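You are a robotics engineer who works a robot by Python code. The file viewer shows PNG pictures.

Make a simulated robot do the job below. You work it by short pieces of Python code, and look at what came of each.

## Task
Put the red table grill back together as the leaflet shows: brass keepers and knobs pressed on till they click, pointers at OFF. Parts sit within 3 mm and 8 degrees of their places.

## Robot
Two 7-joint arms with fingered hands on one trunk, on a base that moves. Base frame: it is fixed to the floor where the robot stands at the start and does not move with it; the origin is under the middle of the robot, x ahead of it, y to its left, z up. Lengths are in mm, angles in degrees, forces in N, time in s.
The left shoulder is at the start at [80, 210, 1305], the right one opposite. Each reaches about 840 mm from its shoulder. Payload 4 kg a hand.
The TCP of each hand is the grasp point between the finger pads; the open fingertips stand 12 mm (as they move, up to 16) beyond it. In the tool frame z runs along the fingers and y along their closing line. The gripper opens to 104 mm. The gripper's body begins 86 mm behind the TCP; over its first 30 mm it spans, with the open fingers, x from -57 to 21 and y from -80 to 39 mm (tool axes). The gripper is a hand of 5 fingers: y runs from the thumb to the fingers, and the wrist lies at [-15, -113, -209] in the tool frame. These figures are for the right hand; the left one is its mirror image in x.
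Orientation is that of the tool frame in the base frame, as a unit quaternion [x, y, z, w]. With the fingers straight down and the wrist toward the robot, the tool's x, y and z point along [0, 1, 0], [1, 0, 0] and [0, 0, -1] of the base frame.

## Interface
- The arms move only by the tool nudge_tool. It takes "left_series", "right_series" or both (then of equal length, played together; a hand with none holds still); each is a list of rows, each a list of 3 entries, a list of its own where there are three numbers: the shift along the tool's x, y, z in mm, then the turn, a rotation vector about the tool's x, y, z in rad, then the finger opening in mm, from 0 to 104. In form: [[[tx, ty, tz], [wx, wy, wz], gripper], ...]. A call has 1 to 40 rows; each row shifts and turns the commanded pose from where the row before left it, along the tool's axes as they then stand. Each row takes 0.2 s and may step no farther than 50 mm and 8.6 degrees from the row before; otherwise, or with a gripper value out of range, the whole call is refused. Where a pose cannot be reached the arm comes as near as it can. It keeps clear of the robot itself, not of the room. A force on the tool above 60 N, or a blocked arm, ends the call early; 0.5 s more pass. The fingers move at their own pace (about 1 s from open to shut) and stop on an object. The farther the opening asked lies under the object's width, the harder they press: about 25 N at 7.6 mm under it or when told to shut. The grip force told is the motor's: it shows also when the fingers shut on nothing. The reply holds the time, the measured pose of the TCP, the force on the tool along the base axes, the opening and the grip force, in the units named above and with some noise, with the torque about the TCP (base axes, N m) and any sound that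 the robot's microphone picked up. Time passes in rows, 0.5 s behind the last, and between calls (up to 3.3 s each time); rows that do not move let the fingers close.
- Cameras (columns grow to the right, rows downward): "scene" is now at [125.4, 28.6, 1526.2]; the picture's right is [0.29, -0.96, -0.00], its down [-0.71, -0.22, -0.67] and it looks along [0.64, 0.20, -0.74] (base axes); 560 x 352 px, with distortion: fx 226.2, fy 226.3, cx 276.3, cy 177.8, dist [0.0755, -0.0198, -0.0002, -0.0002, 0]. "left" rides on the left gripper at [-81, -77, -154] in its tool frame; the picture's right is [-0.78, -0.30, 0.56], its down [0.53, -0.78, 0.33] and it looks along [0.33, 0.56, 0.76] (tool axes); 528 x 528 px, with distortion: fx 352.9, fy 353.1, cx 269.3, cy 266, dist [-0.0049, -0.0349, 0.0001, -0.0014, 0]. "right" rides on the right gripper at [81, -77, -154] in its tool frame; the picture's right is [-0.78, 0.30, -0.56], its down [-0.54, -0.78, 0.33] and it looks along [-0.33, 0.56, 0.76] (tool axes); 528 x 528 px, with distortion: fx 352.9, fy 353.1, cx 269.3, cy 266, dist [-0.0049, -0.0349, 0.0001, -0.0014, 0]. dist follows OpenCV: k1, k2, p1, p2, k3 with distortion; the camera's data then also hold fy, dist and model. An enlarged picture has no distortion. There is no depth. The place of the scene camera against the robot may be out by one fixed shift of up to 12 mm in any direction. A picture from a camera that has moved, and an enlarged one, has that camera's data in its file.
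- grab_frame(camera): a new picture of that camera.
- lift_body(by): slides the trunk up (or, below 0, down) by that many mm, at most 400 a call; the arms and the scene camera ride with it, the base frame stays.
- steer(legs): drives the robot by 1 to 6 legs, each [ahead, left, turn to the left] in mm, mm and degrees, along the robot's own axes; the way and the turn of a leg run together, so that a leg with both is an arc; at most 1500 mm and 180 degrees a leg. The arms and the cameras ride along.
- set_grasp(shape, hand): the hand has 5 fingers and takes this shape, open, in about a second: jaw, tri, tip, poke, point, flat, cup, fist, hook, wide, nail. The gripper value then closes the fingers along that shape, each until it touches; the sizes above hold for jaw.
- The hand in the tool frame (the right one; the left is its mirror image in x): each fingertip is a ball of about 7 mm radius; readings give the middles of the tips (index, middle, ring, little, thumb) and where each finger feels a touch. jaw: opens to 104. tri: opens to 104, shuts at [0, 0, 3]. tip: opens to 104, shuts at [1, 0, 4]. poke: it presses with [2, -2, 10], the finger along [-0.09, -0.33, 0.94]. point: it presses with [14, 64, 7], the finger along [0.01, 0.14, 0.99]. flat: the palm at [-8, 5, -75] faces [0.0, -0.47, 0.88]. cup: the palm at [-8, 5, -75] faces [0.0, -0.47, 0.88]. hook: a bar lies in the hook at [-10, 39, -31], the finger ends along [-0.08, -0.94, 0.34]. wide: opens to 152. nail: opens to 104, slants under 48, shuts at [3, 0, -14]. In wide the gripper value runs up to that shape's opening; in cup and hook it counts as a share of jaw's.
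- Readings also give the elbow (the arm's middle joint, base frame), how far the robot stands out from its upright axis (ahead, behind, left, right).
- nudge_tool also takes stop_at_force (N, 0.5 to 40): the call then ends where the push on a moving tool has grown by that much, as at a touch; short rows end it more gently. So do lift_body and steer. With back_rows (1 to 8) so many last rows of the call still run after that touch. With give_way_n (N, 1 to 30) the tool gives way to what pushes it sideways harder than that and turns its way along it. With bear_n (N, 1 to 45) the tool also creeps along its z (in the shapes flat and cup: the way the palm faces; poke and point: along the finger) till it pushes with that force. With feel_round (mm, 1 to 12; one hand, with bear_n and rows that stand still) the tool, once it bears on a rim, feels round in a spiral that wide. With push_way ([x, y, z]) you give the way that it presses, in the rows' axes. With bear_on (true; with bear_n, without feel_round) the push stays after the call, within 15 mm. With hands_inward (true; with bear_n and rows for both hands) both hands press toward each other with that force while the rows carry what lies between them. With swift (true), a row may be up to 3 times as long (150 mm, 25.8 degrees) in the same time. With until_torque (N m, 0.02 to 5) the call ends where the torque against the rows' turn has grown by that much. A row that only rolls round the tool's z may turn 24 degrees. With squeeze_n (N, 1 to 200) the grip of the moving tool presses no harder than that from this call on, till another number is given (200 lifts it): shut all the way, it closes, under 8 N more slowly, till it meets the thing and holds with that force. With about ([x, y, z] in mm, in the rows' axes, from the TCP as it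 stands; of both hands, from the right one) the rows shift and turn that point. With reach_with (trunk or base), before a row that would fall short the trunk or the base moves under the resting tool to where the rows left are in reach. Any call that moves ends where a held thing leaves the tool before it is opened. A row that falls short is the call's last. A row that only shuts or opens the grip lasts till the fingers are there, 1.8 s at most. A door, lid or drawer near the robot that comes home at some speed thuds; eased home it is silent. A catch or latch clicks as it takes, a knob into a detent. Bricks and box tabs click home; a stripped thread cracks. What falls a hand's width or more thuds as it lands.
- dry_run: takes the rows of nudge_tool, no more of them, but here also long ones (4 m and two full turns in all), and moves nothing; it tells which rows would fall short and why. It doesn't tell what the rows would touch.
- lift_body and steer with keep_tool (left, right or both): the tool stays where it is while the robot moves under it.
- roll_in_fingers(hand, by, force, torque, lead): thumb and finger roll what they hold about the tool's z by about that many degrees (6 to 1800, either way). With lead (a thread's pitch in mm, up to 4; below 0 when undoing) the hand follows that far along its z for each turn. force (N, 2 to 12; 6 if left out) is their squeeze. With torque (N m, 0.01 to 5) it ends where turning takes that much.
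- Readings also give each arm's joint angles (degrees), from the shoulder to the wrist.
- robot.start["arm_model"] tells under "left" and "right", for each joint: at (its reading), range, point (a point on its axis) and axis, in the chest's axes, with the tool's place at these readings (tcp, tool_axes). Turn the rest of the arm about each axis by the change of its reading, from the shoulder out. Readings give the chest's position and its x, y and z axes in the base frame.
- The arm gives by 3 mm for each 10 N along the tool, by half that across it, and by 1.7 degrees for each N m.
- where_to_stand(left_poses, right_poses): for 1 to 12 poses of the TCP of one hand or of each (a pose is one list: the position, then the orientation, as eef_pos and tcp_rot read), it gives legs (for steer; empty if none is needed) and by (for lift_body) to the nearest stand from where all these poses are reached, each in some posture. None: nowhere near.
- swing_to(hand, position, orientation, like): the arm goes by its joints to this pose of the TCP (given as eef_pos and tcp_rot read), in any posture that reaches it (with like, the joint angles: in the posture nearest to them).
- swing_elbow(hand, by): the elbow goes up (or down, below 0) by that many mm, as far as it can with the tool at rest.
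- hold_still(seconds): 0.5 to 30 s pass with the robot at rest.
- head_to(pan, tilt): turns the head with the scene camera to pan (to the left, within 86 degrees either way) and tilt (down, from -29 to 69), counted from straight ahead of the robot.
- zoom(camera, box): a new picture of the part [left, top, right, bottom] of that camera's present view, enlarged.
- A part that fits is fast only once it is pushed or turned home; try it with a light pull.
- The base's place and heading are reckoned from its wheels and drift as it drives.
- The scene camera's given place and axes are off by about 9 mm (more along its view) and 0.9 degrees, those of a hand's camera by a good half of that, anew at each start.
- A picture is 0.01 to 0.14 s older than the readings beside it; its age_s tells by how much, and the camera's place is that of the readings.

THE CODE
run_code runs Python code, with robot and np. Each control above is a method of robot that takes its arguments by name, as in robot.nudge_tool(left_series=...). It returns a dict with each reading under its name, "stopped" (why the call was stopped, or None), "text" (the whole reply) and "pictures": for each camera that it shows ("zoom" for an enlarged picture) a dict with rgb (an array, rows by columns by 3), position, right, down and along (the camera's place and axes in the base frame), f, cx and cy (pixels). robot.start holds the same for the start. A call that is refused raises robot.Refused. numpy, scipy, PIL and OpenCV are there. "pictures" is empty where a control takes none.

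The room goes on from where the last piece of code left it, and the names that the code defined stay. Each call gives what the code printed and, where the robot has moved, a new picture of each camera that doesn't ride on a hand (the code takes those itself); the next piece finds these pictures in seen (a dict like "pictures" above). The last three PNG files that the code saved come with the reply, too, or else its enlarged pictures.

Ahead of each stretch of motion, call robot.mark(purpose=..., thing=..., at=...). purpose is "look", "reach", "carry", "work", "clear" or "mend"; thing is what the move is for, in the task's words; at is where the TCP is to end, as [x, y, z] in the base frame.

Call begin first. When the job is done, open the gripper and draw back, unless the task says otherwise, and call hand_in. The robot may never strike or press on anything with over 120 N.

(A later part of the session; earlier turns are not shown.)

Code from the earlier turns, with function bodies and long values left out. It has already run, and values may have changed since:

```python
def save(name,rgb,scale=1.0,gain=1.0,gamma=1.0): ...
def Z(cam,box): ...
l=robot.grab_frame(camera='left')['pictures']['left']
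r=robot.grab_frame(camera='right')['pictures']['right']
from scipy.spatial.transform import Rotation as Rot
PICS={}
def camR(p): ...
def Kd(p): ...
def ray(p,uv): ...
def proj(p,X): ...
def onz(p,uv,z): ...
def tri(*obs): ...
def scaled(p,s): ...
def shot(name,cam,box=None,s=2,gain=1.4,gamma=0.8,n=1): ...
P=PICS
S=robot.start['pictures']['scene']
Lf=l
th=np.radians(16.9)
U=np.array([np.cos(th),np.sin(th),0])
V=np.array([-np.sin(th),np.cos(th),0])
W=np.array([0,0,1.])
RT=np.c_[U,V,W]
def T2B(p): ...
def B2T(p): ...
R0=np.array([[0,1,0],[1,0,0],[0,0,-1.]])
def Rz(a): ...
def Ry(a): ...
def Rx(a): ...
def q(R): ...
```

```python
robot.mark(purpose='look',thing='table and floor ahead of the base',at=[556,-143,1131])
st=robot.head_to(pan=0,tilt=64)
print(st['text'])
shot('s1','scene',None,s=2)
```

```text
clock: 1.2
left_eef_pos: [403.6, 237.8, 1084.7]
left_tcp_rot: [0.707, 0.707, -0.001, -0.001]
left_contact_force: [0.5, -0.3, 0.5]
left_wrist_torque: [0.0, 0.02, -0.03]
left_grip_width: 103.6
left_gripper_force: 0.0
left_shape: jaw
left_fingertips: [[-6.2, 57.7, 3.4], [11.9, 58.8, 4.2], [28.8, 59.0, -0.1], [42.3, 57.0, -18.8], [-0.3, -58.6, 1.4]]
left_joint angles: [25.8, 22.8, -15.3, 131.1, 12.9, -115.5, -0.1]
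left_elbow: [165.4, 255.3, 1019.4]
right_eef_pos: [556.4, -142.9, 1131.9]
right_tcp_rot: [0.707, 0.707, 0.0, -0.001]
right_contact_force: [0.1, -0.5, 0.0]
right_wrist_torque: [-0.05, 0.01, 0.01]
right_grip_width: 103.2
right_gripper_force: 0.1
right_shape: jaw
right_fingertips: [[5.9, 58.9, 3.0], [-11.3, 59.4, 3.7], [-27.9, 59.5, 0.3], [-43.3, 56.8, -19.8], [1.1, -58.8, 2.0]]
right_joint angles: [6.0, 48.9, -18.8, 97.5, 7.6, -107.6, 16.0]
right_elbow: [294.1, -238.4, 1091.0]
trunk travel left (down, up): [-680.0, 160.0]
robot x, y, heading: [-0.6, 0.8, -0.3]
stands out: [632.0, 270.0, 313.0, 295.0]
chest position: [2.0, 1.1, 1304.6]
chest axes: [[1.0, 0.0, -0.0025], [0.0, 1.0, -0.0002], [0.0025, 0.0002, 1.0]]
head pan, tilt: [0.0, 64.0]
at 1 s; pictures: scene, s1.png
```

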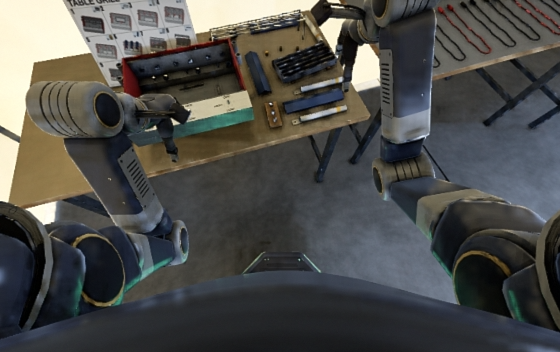

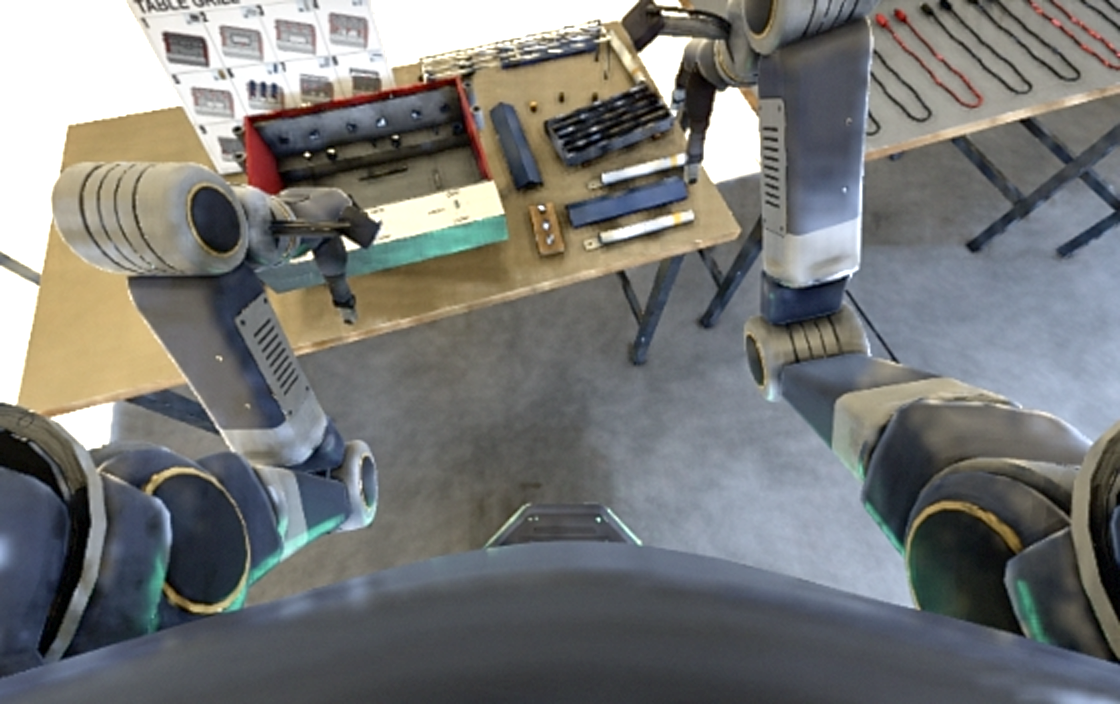

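```python
p=P['s1']
print({k:v for k,v in p.items() if k!='rgb'})
for nm,uv,z in [('foot R',(638,362),0),('foot2',(708,324),0),('base front',(565,503),150),('base front',(565,503),300),('chest',(565,543),1400),('chest',(565,543),1300),('chest',(565,543),800),('edge',(500,301),785),('cornerR',(740,232),785)]:
    X=onz(p,uv,z); print(nm,X,B2T(X))
print('foot R from S0',B2T(onz(S,(355,270),0)),'left leg',B2T(onz(Lf,(255/1.5,760/1.5),400)))
AM=robot.start['arm_model']
def fk(side,ang,chest_p,chest_R,full=False):
    m=AM[side]; Rr=np.eye(3); t=np.zeros(3); pts=[];axs=[]
    for a,a0,pt,ax in zip(ang,m['at'],m['point'],m['axis']):
        pt=np.array(pt);ax=np.array(ax)/np.linalg.norm(ax)
        pts.append(Rr@pt+t);axs.append(Rr@ax)
        Rj=Rot.from_rotvec(ax*np.radians(a-a0)).as_matrix()
        t=Rr@(pt-Rj@pt)+t; Rr=Rr@Rj
    tcp=chest_p+chest_R@(Rr@np.array(m['tcp'])+t); Rt=chest_R@Rr@np.array(m['tool_axes']).T
    if full: return tcp,Rt,[chest_p+chest_R@x for x in pts]
    return tcp,Rt
print(fk('right',st['right_joint angles'],np.array(st['chest position']),np.array(st['chest axes']).T,True))
print(fk('left',st['left_joint angles'],np.array(st['chest position']),np.array(st['chest axes']).T))
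```

```text
{'position': array([ 106.6,    0.3, 1502. ]), 'right': array([-0., -1.,  0.]), 'down': array([-0.9 ,  0.  , -0.44]), 'along': array([ 0.44, -0.  , -0.9 ]), 'f': 452.4, 'cx': 553.1, 'cy': 356.1, 'fy': 452.6, 'dist': array([ 0.08, -0.02, -0.  , -0.  ,  0.  ]), 'model': 'radial', 'age_s': 0.041}
foot R [ 811.92 -311.31   -0.  ] [ 686.36 -533.9    -0.  ]
foot2 [ 970.83 -587.75    0.  ] [ 758.05 -844.59    0.  ]
base front [297.78 -34.19 150.  ] [ 274.98 -119.27  150.  ]
base front [276.57 -30.36 300.  ] [ 255.8  -109.45  300.  ]
chest [ 113.2   -2.2 1400. ] [ 107.68  -35.01 1400.  ]
chest [ 119.68   -4.64 1300.  ] [ 113.16  -39.23 1300.  ]
chest [152.04 -16.88 800.  ] [140.57 -60.35 800.  ]
edge [569.31  98.93 785.  ] [573.48 -70.84 785.  ]
cornerR [ 729.55 -373.16  785.  ] [ 589.57 -569.13  785.  ]
foot R from S0 [ 699.48 -522.36    0.  ] left leg [727.45 915.8  400.  ]
(array([ 552.41, -143.14, 1133.15]), array([[-0.,  1.,  0.],
       [ 1.,  0., -0.],
       [-0.,  0., -1.]]), [array([  78.78, -209.19, 1374.65]), array([  78.8 , -209.2 , 1304.65]), array([ 146.24, -216.31, 1245.5 ]), array([ 290.54, -237.93, 1093.2 ]), array([ 326.69, -211.7 , 1180.53]), array([ 438.76, -157.97, 1342.33]), array([ 480.89, -158.07, 1286.5 ])])
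(array([ 399.75,  239.63, 1086.89]), array([[-0.,  1.,  0.],
       [ 1.,  0.,  0.],
       [ 0.,  0., -1.]]))
at 1 s; pictures: none, as the robot has not moved
```

```python
def base_of(s): return np.array(s['robot x, y, heading'],float)
def leg_to(s,xy,hd):
    b=base_of(s); d=Rz(-b[2])[:2,:2]@(np.array(xy[:2])-b[:2]); t=np.radians(hd-b[2])
    if abs(t)>1e-4:
        Vm=np.array([[np.sin(t)/t,-(1-np.cos(t))/t],[(1-np.cos(t))/t,np.sin(t)/t]]); d=np.linalg.solve(Vm,d)
    return [float(d[0]),float(d[1]),float(hd-b[2])]
def brief(s,side='right'):
    Rm=RT.T@Rot.from_quat(s[side+'_tcp_rot']).as_matrix()
    e=Rot.from_matrix(Rm@R0.T).as_euler('ZYX',degrees=True)
    print(f"t={s['clock']} stop={s['stopped']} | {side} T={B2T(s[side+'_eef_pos'])} ypr={e} F={B2T(s[side+'_contact_force'])} tq={B2T(s[side+'_wrist_torque'])} w={s[side+'_grip_width']} gf={s[side+'_gripper_force']} J={s[side+'_joint angles']} elb={B2T(s[side+'_elbow'])}")
    known=set(robot.start.keys())
    for k in s:
        if k not in known: print('   +',k,':',s[k])
tgt=T2B((350,0,0))
lg=leg_to(st,tgt,16.9); print(lg,tgt)
robot.mark(purpose='reach',thing='grill and its parts on the table',at=T2B((906,-143,1131)).tolist())
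st=robot.steer(legs=[lg])
print(st['text'])
shot('s2','scene',None,s=2,gain=1.1);shot('l2','left',None,s=2,gain=1.1);shot('r2','right',None,s=2,gain=1.3)
```

```text
[347.8476324605231, 51.65286974728365, 17.2] [334.88 101.75   0.  ]
clock: 4.3
left_eef_pos: [658.5, 445.8, 1084.3]
left_tcp_rot: [0.598, 0.802, -0.001, -0.001]
left_contact_force: [-0.6, 0.5, -0.4]
left_wrist_torque: [0.0, 0.01, -0.01]
left_grip_width: 103.6
left_gripper_force: 0.1
left_shape: jaw
left_fingertips: [[-6.2, 57.7, 3.4], [11.9, 58.8, 4.2], [28.8, 59.0, -0.1], [42.3, 57.0, -18.8], [-0.3, -58.6, 1.4]]
left_joint angles: [25.8, 22.6, -15.3, 131.0, 12.9, -115.4, -0.2]
left_elbow: [428.3, 393.6, 1020.1]
right_eef_pos: [913.0, 123.3, 1130.9]
right_tcp_rot: [0.598, 0.802, -0.001, -0.001]
right_contact_force: [0.0, -0.1, -0.5]
right_wrist_torque: [0.0, -0.07, 0.01]
right_grip_width: 103.2
right_gripper_force: 0.0
right_shape: jaw
right_fingertips: [[5.9, 58.9, 3.0], [-11.3, 59.4, 3.7], [-27.9, 59.5, 0.3], [-43.3, 56.8, -19.8], [1.1, -58.8, 2.0]]
right_joint angles: [6.0, 48.8, -18.8, 97.5, 7.6, -107.5, 16.0]
right_elbow: [685.2, -44.8, 1093.5]
trunk travel left (down, up): [-680.0, 160.0]
robot x, y, heading: [337.4, 98.4, 16.6]
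stands out: [633.0, 270.0, 313.0, 294.0]
chest position: [342.7, 103.5, 1305.8]
chest axes: [[0.9584, 0.2853, -0.0032], [-0.2853, 0.9584, -0.0005], [0.003, 0.0014, 1.0]]
head pan, tilt: [-0.1, 64.0]
at 4 s; pictures: scene, s2.png, l2.png, r2.png
```

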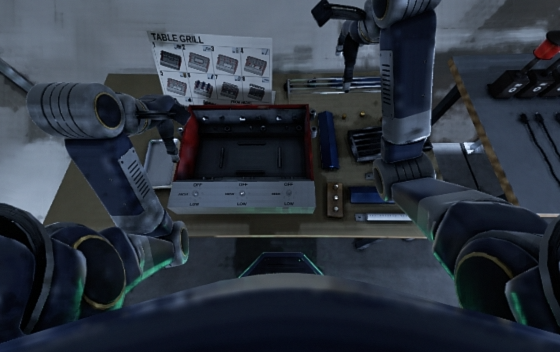

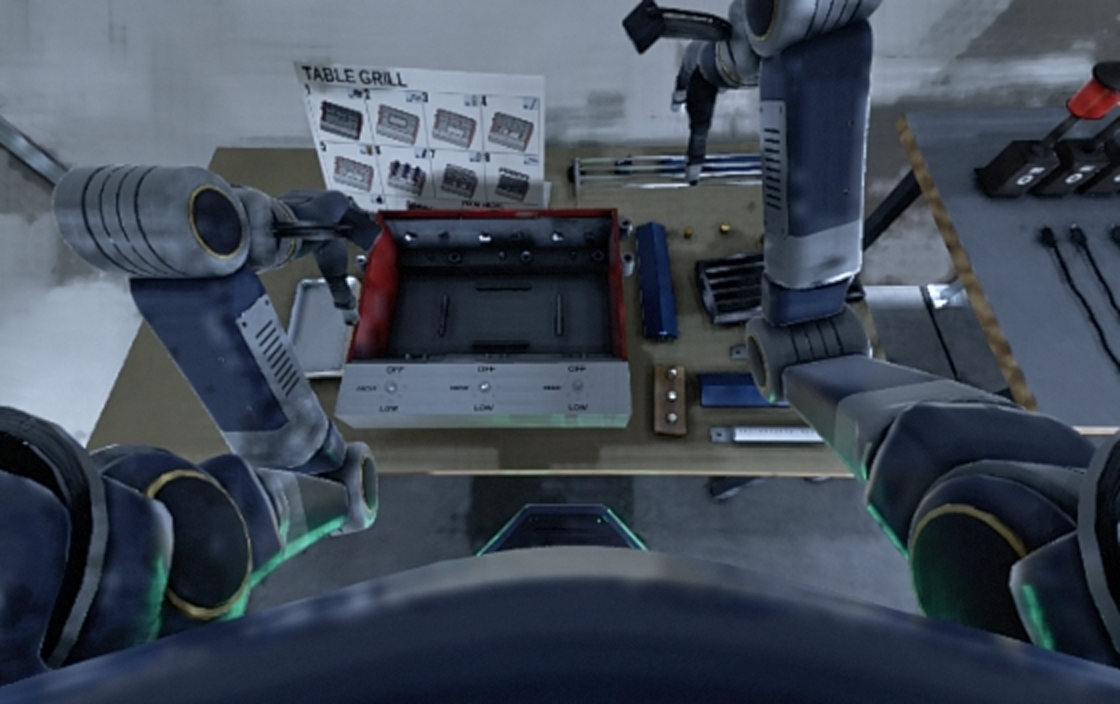

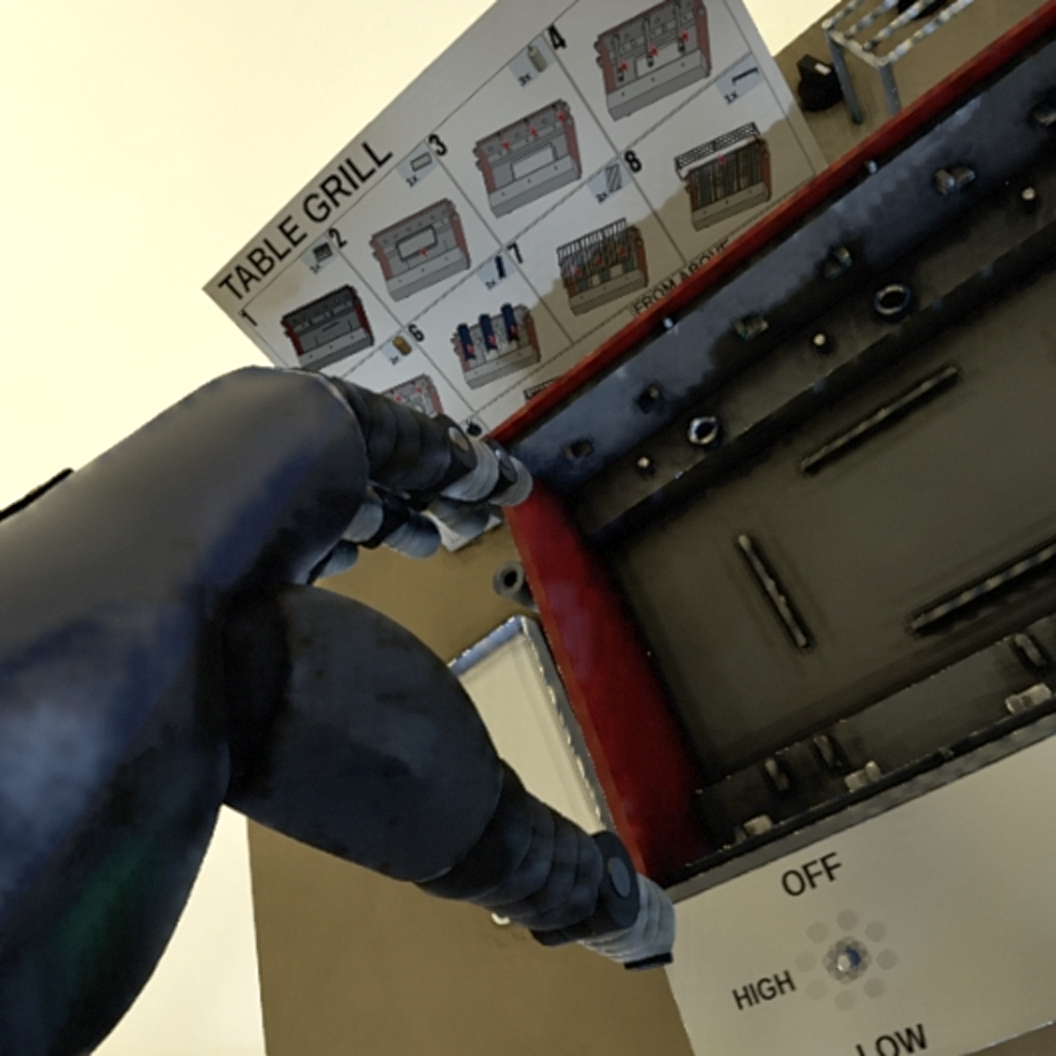

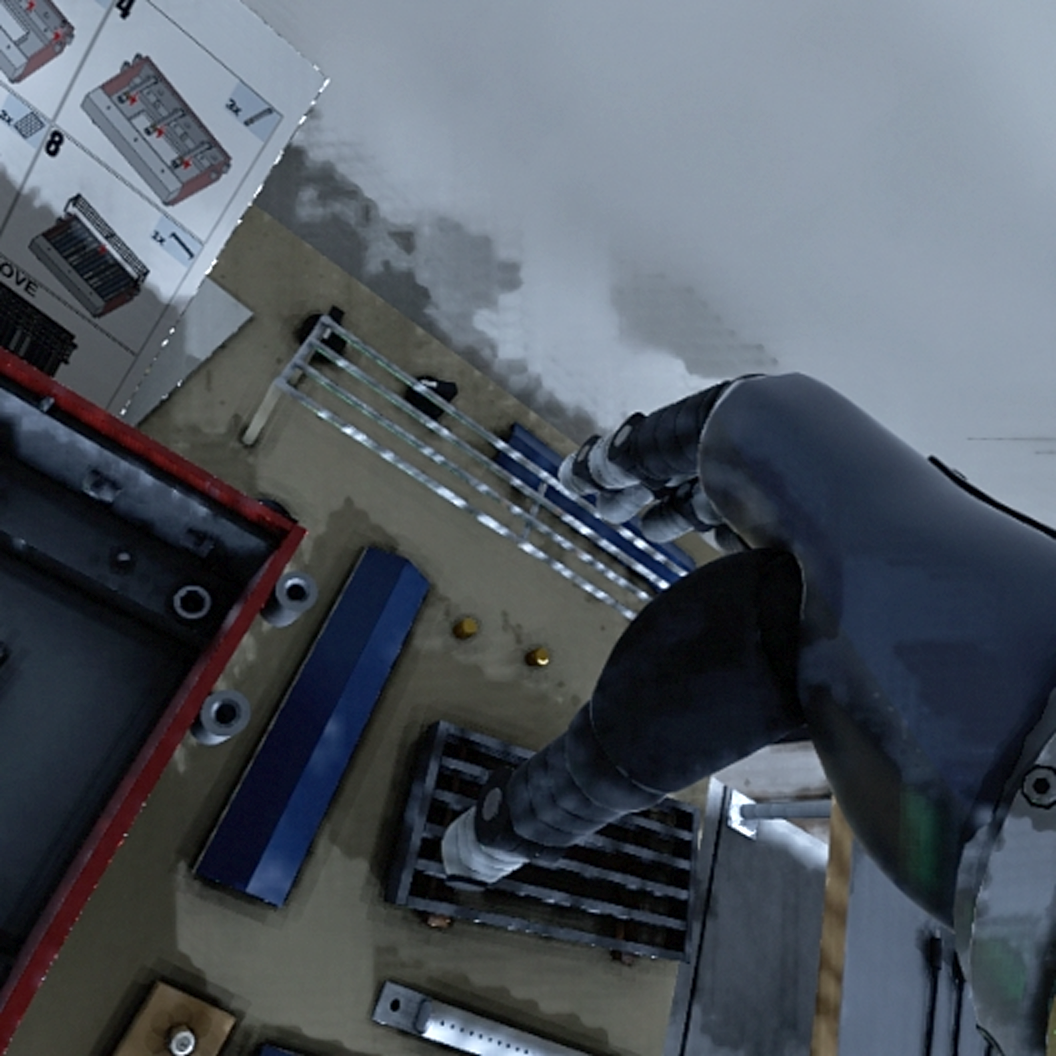

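```python
ST={}
def snap(name,cam,box=None,s=2,gain=1.4,gamma=0.8,n=3):
    p=shot(name,cam,box,s,gain,gamma,n); p['cam']=cam; p['st']=st; p['stand']=STAND; return p
STAND=1
for k in ['s2','l2','r2']: P[k].update(cam={'s':'scene','l':'left','r':'right'}[k[0]],st=st,stand=1)
snap('l2a','left',[330,280,528,500],gain=2.4);snap('l2b','left',[270,70,528,330],gain=2.4);snap('s2a','scene',[160,98,325,218],gain=2)
```

```text
at 4 s; pictures: l2a.png, l2b.png, s2a.png
```

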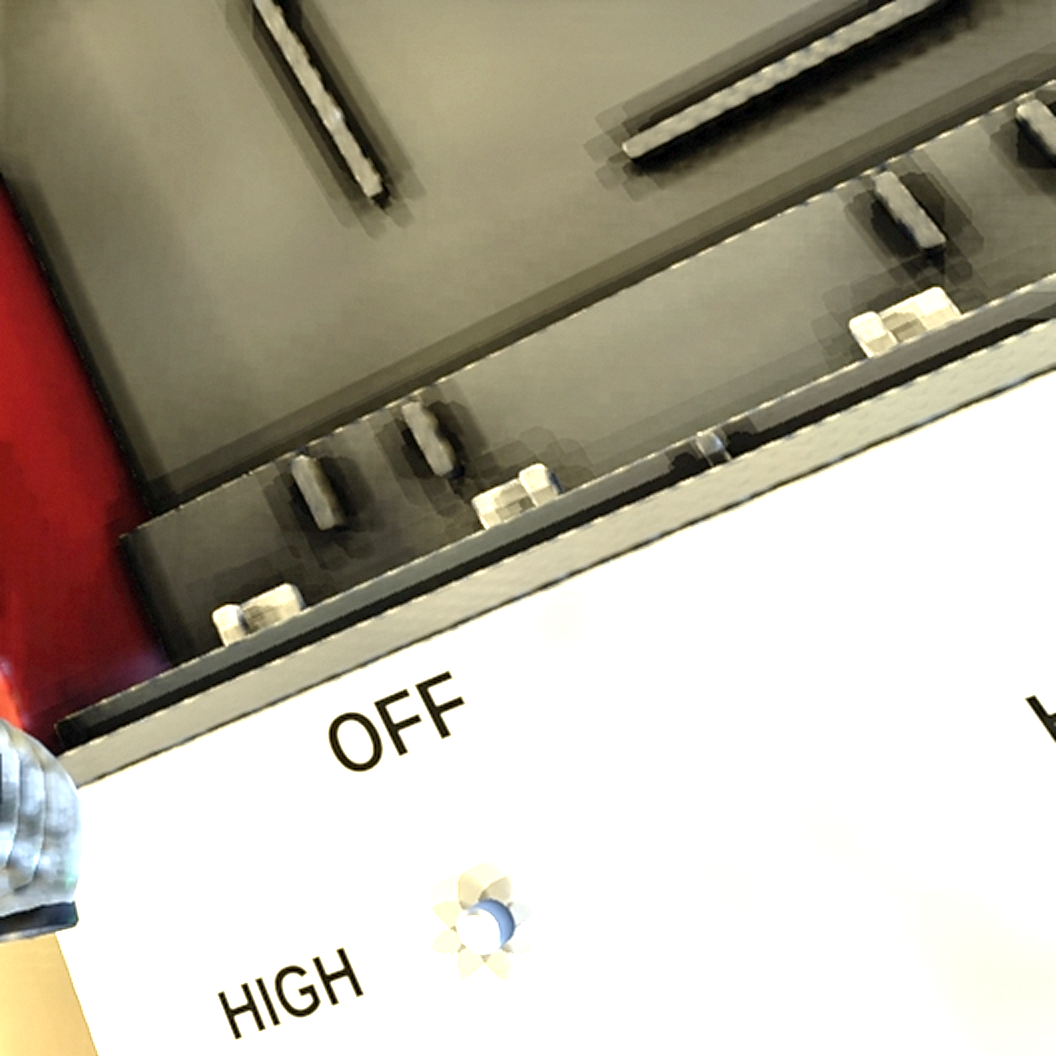

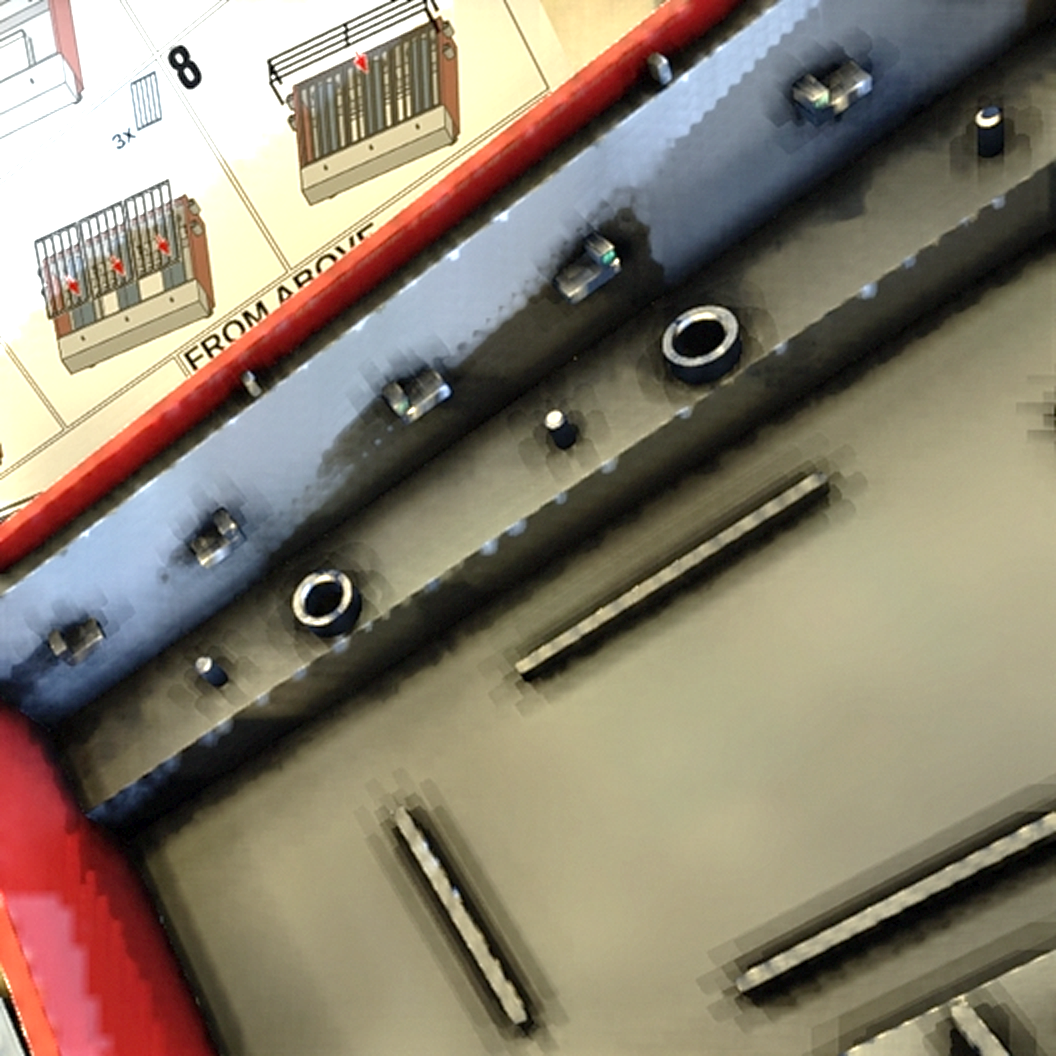

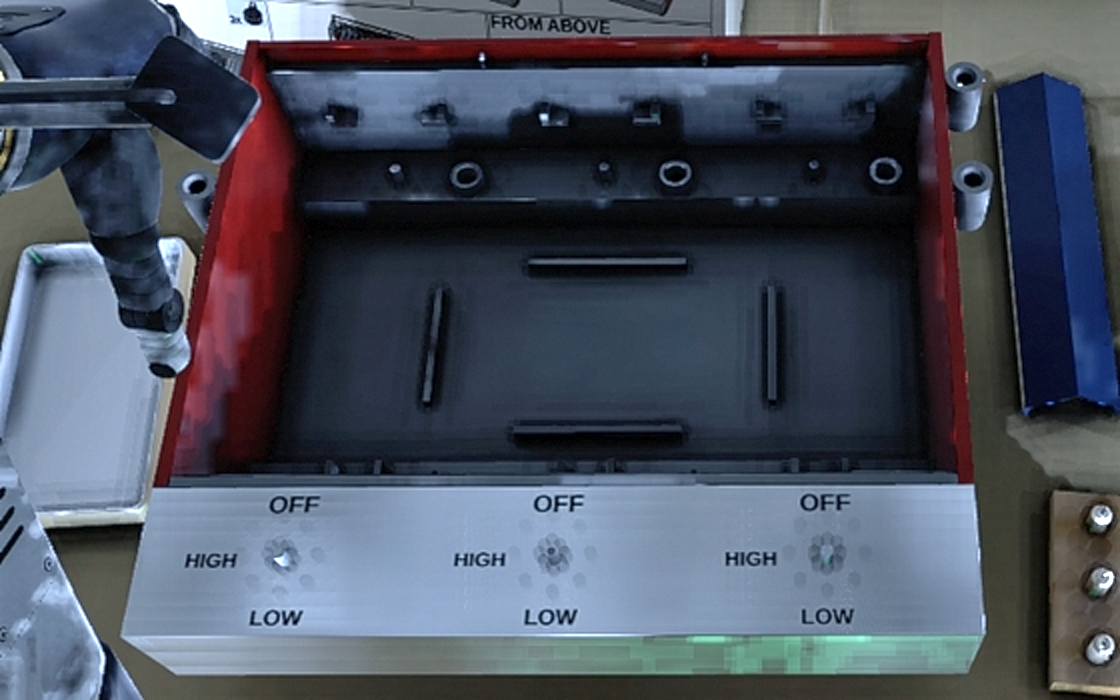

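```python
snap('l2c','left',[210,40,410,220],gain=1.4);snap('r2a','right',[0,0,200,200],gain=1.6);snap('s2b','scene',[125,125,205,200],gain=1.4)
```

```text
at 4 s; pictures: l2c.png, r2a.png, s2b.png
```

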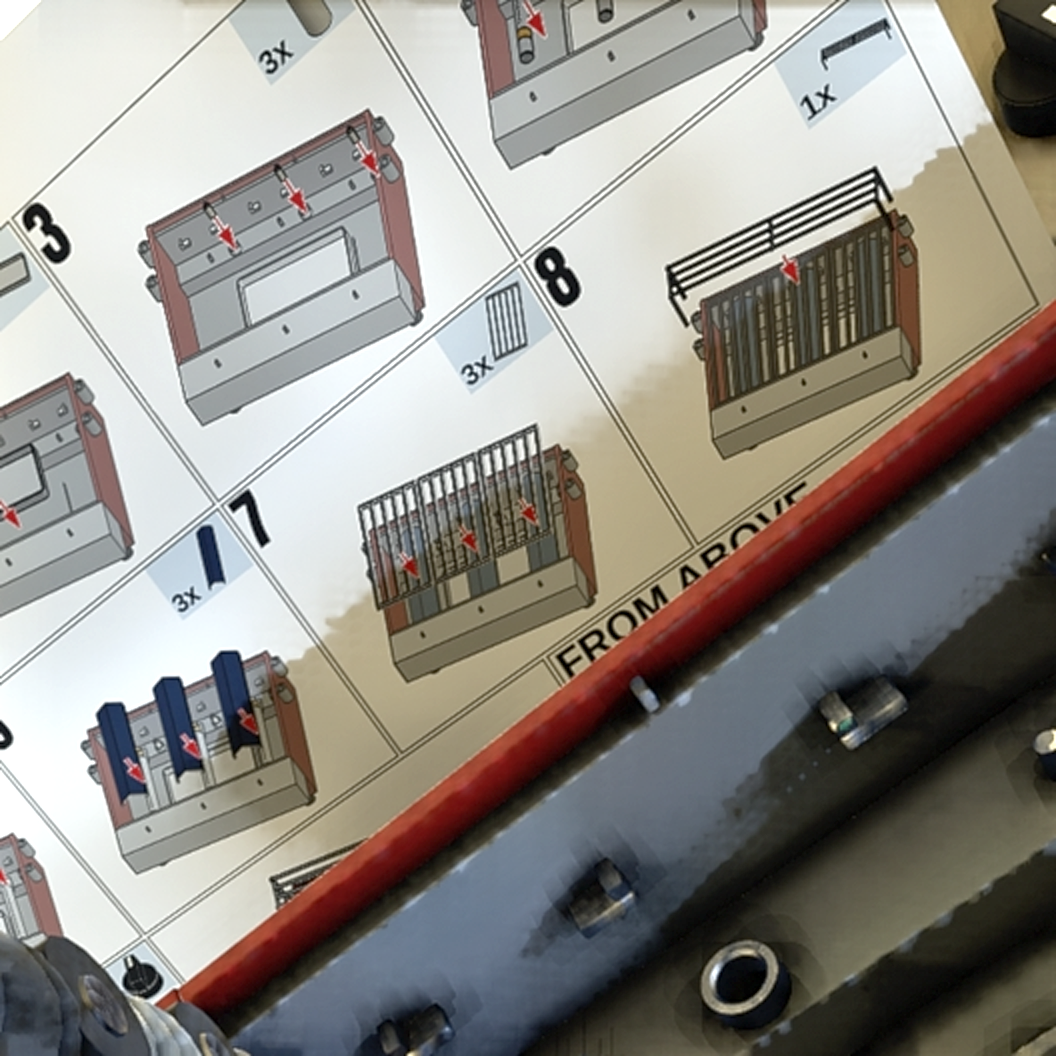

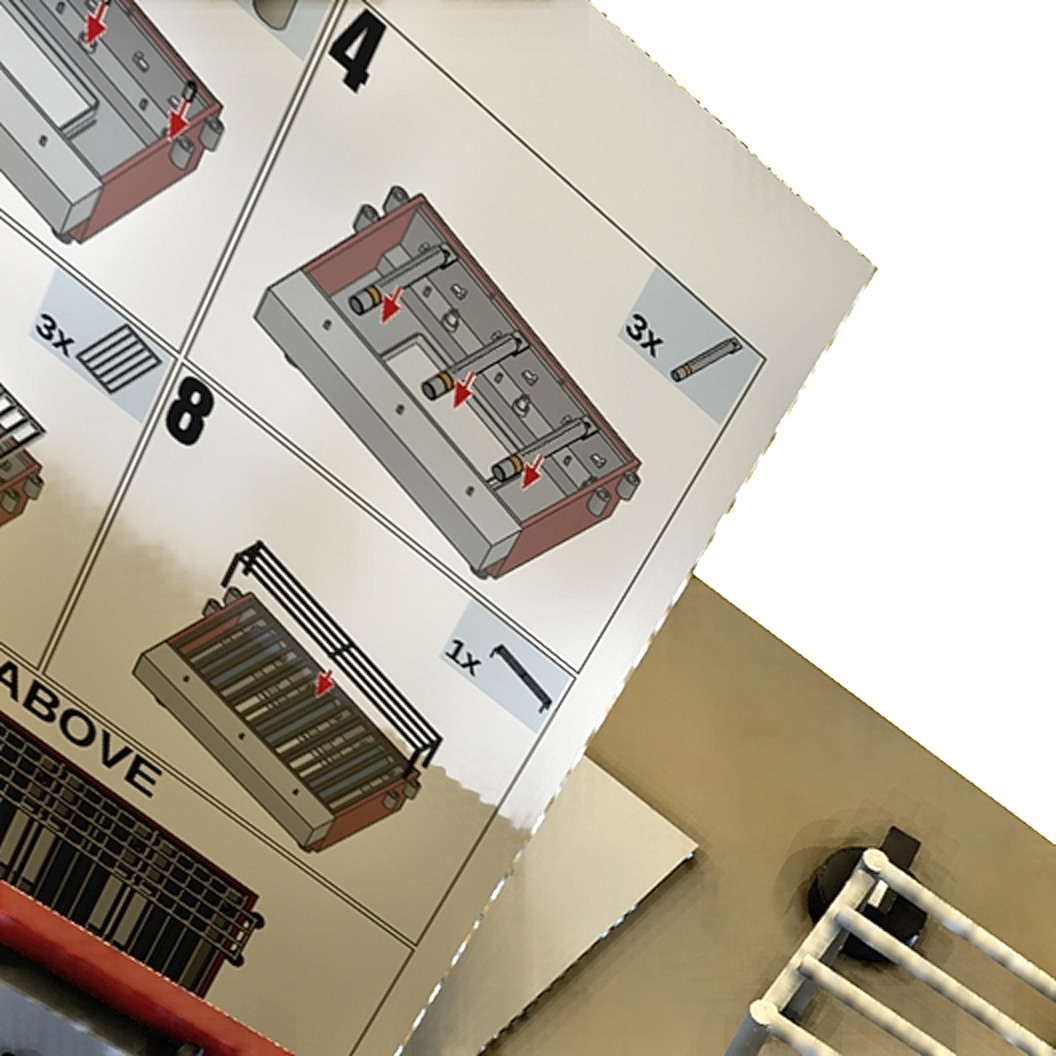

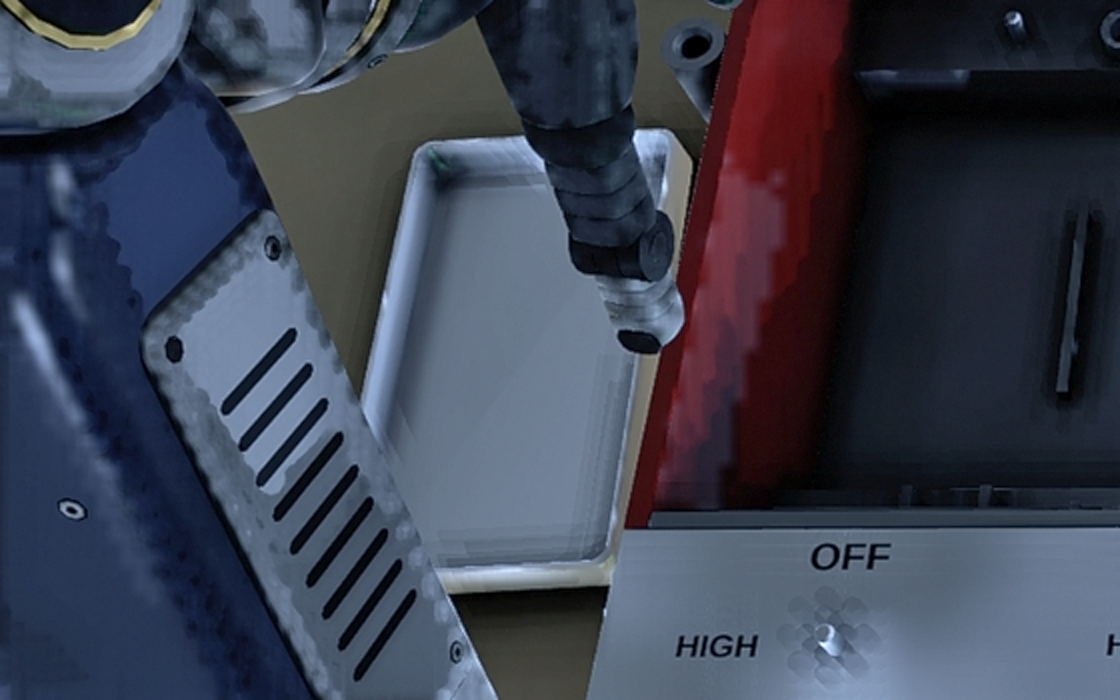

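```python
snap('r2b','right',[0,180,220,400],gain=2.4);snap('s2c','scene',[255,98,345,160],gain=2.2);snap('s2d','scene',[170,98,260,160],gain=2.2)
```

```text
at 4 s; pictures: r2b.png, s2c.png, s2d.png
```

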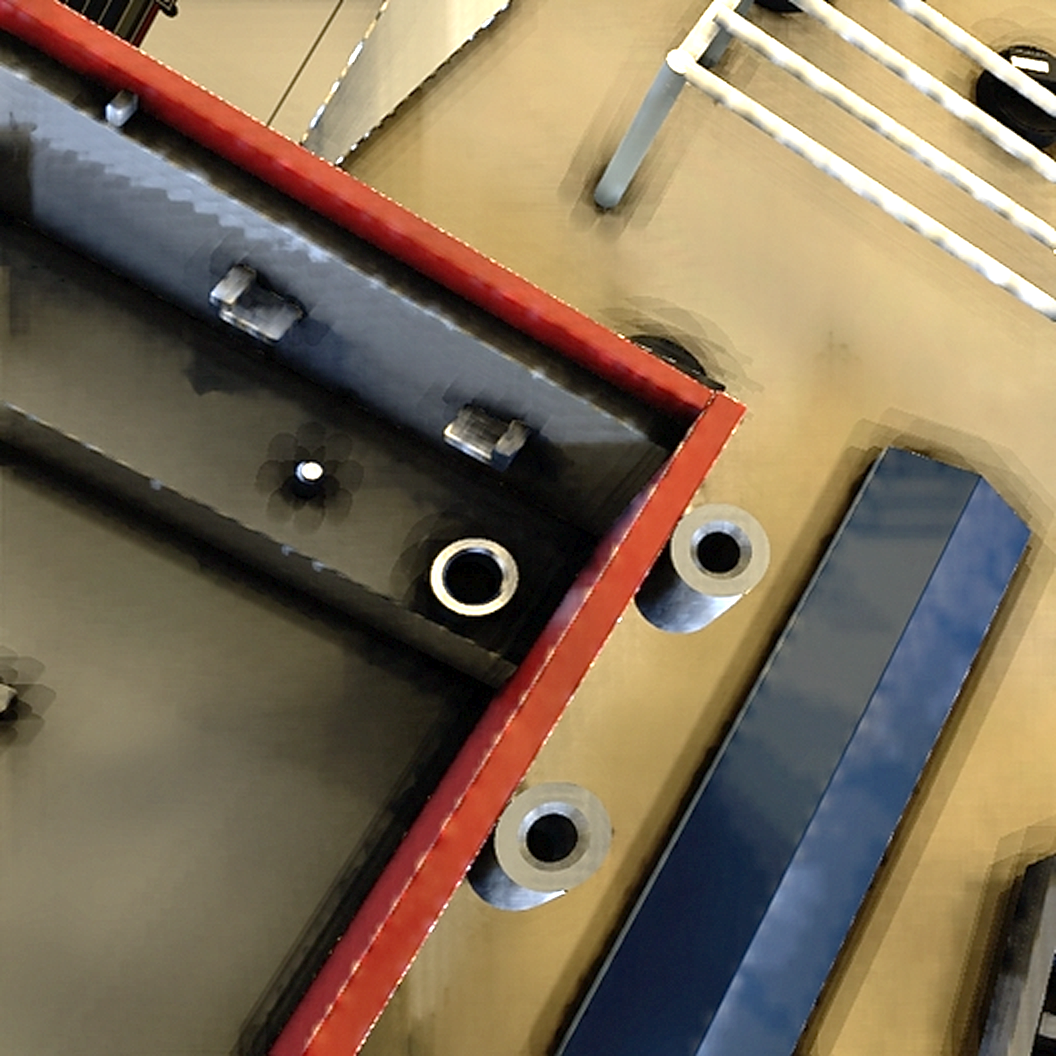

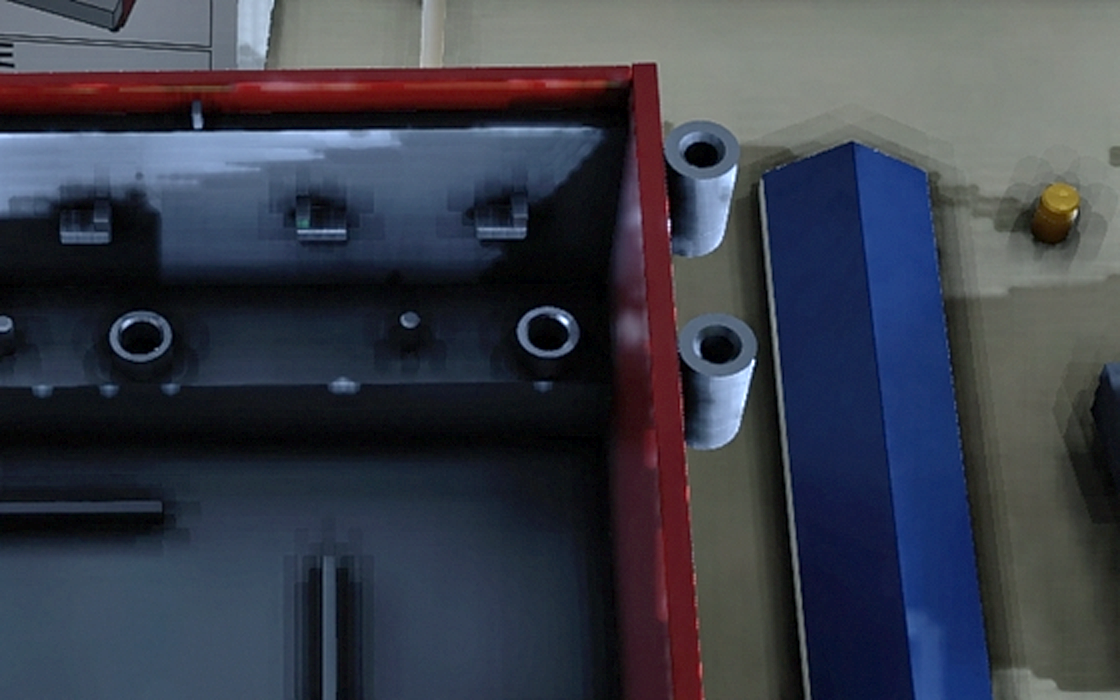

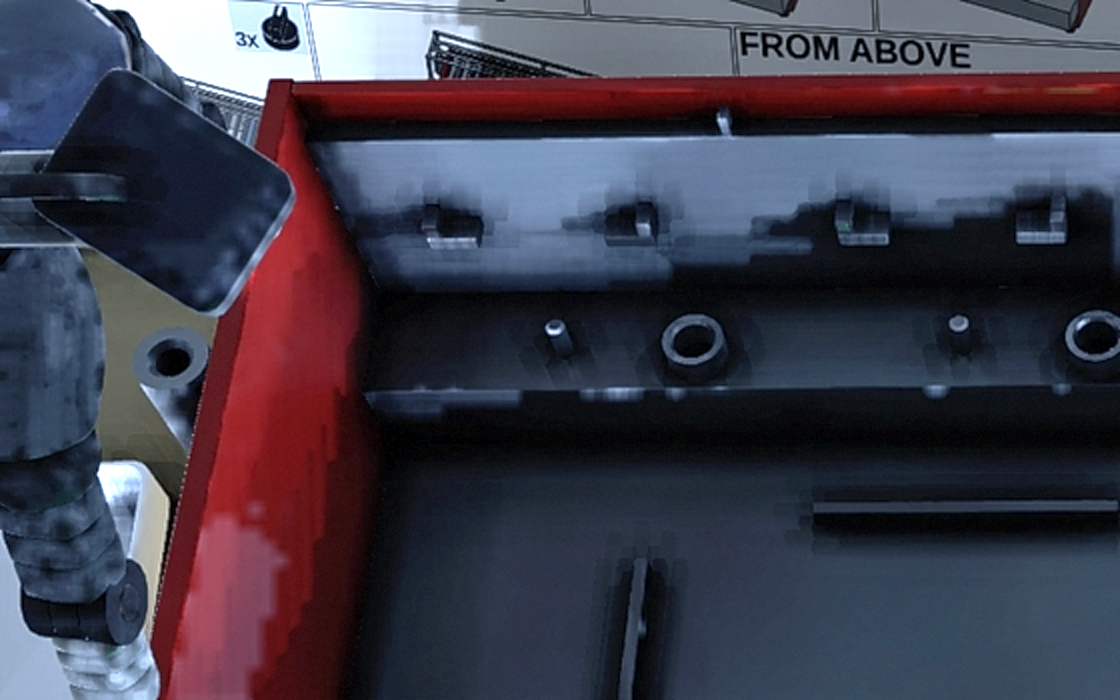

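```python
snap('r2c','right',[40,400,260,528],gain=1.6);snap('s2e','scene',[275,170,385,235],gain=1.6);snap('r2d','right',[130,130,330,360],gain=1.8)
```

```text
at 4 s; pictures: r2c.png, s2e.png, r2d.png
```

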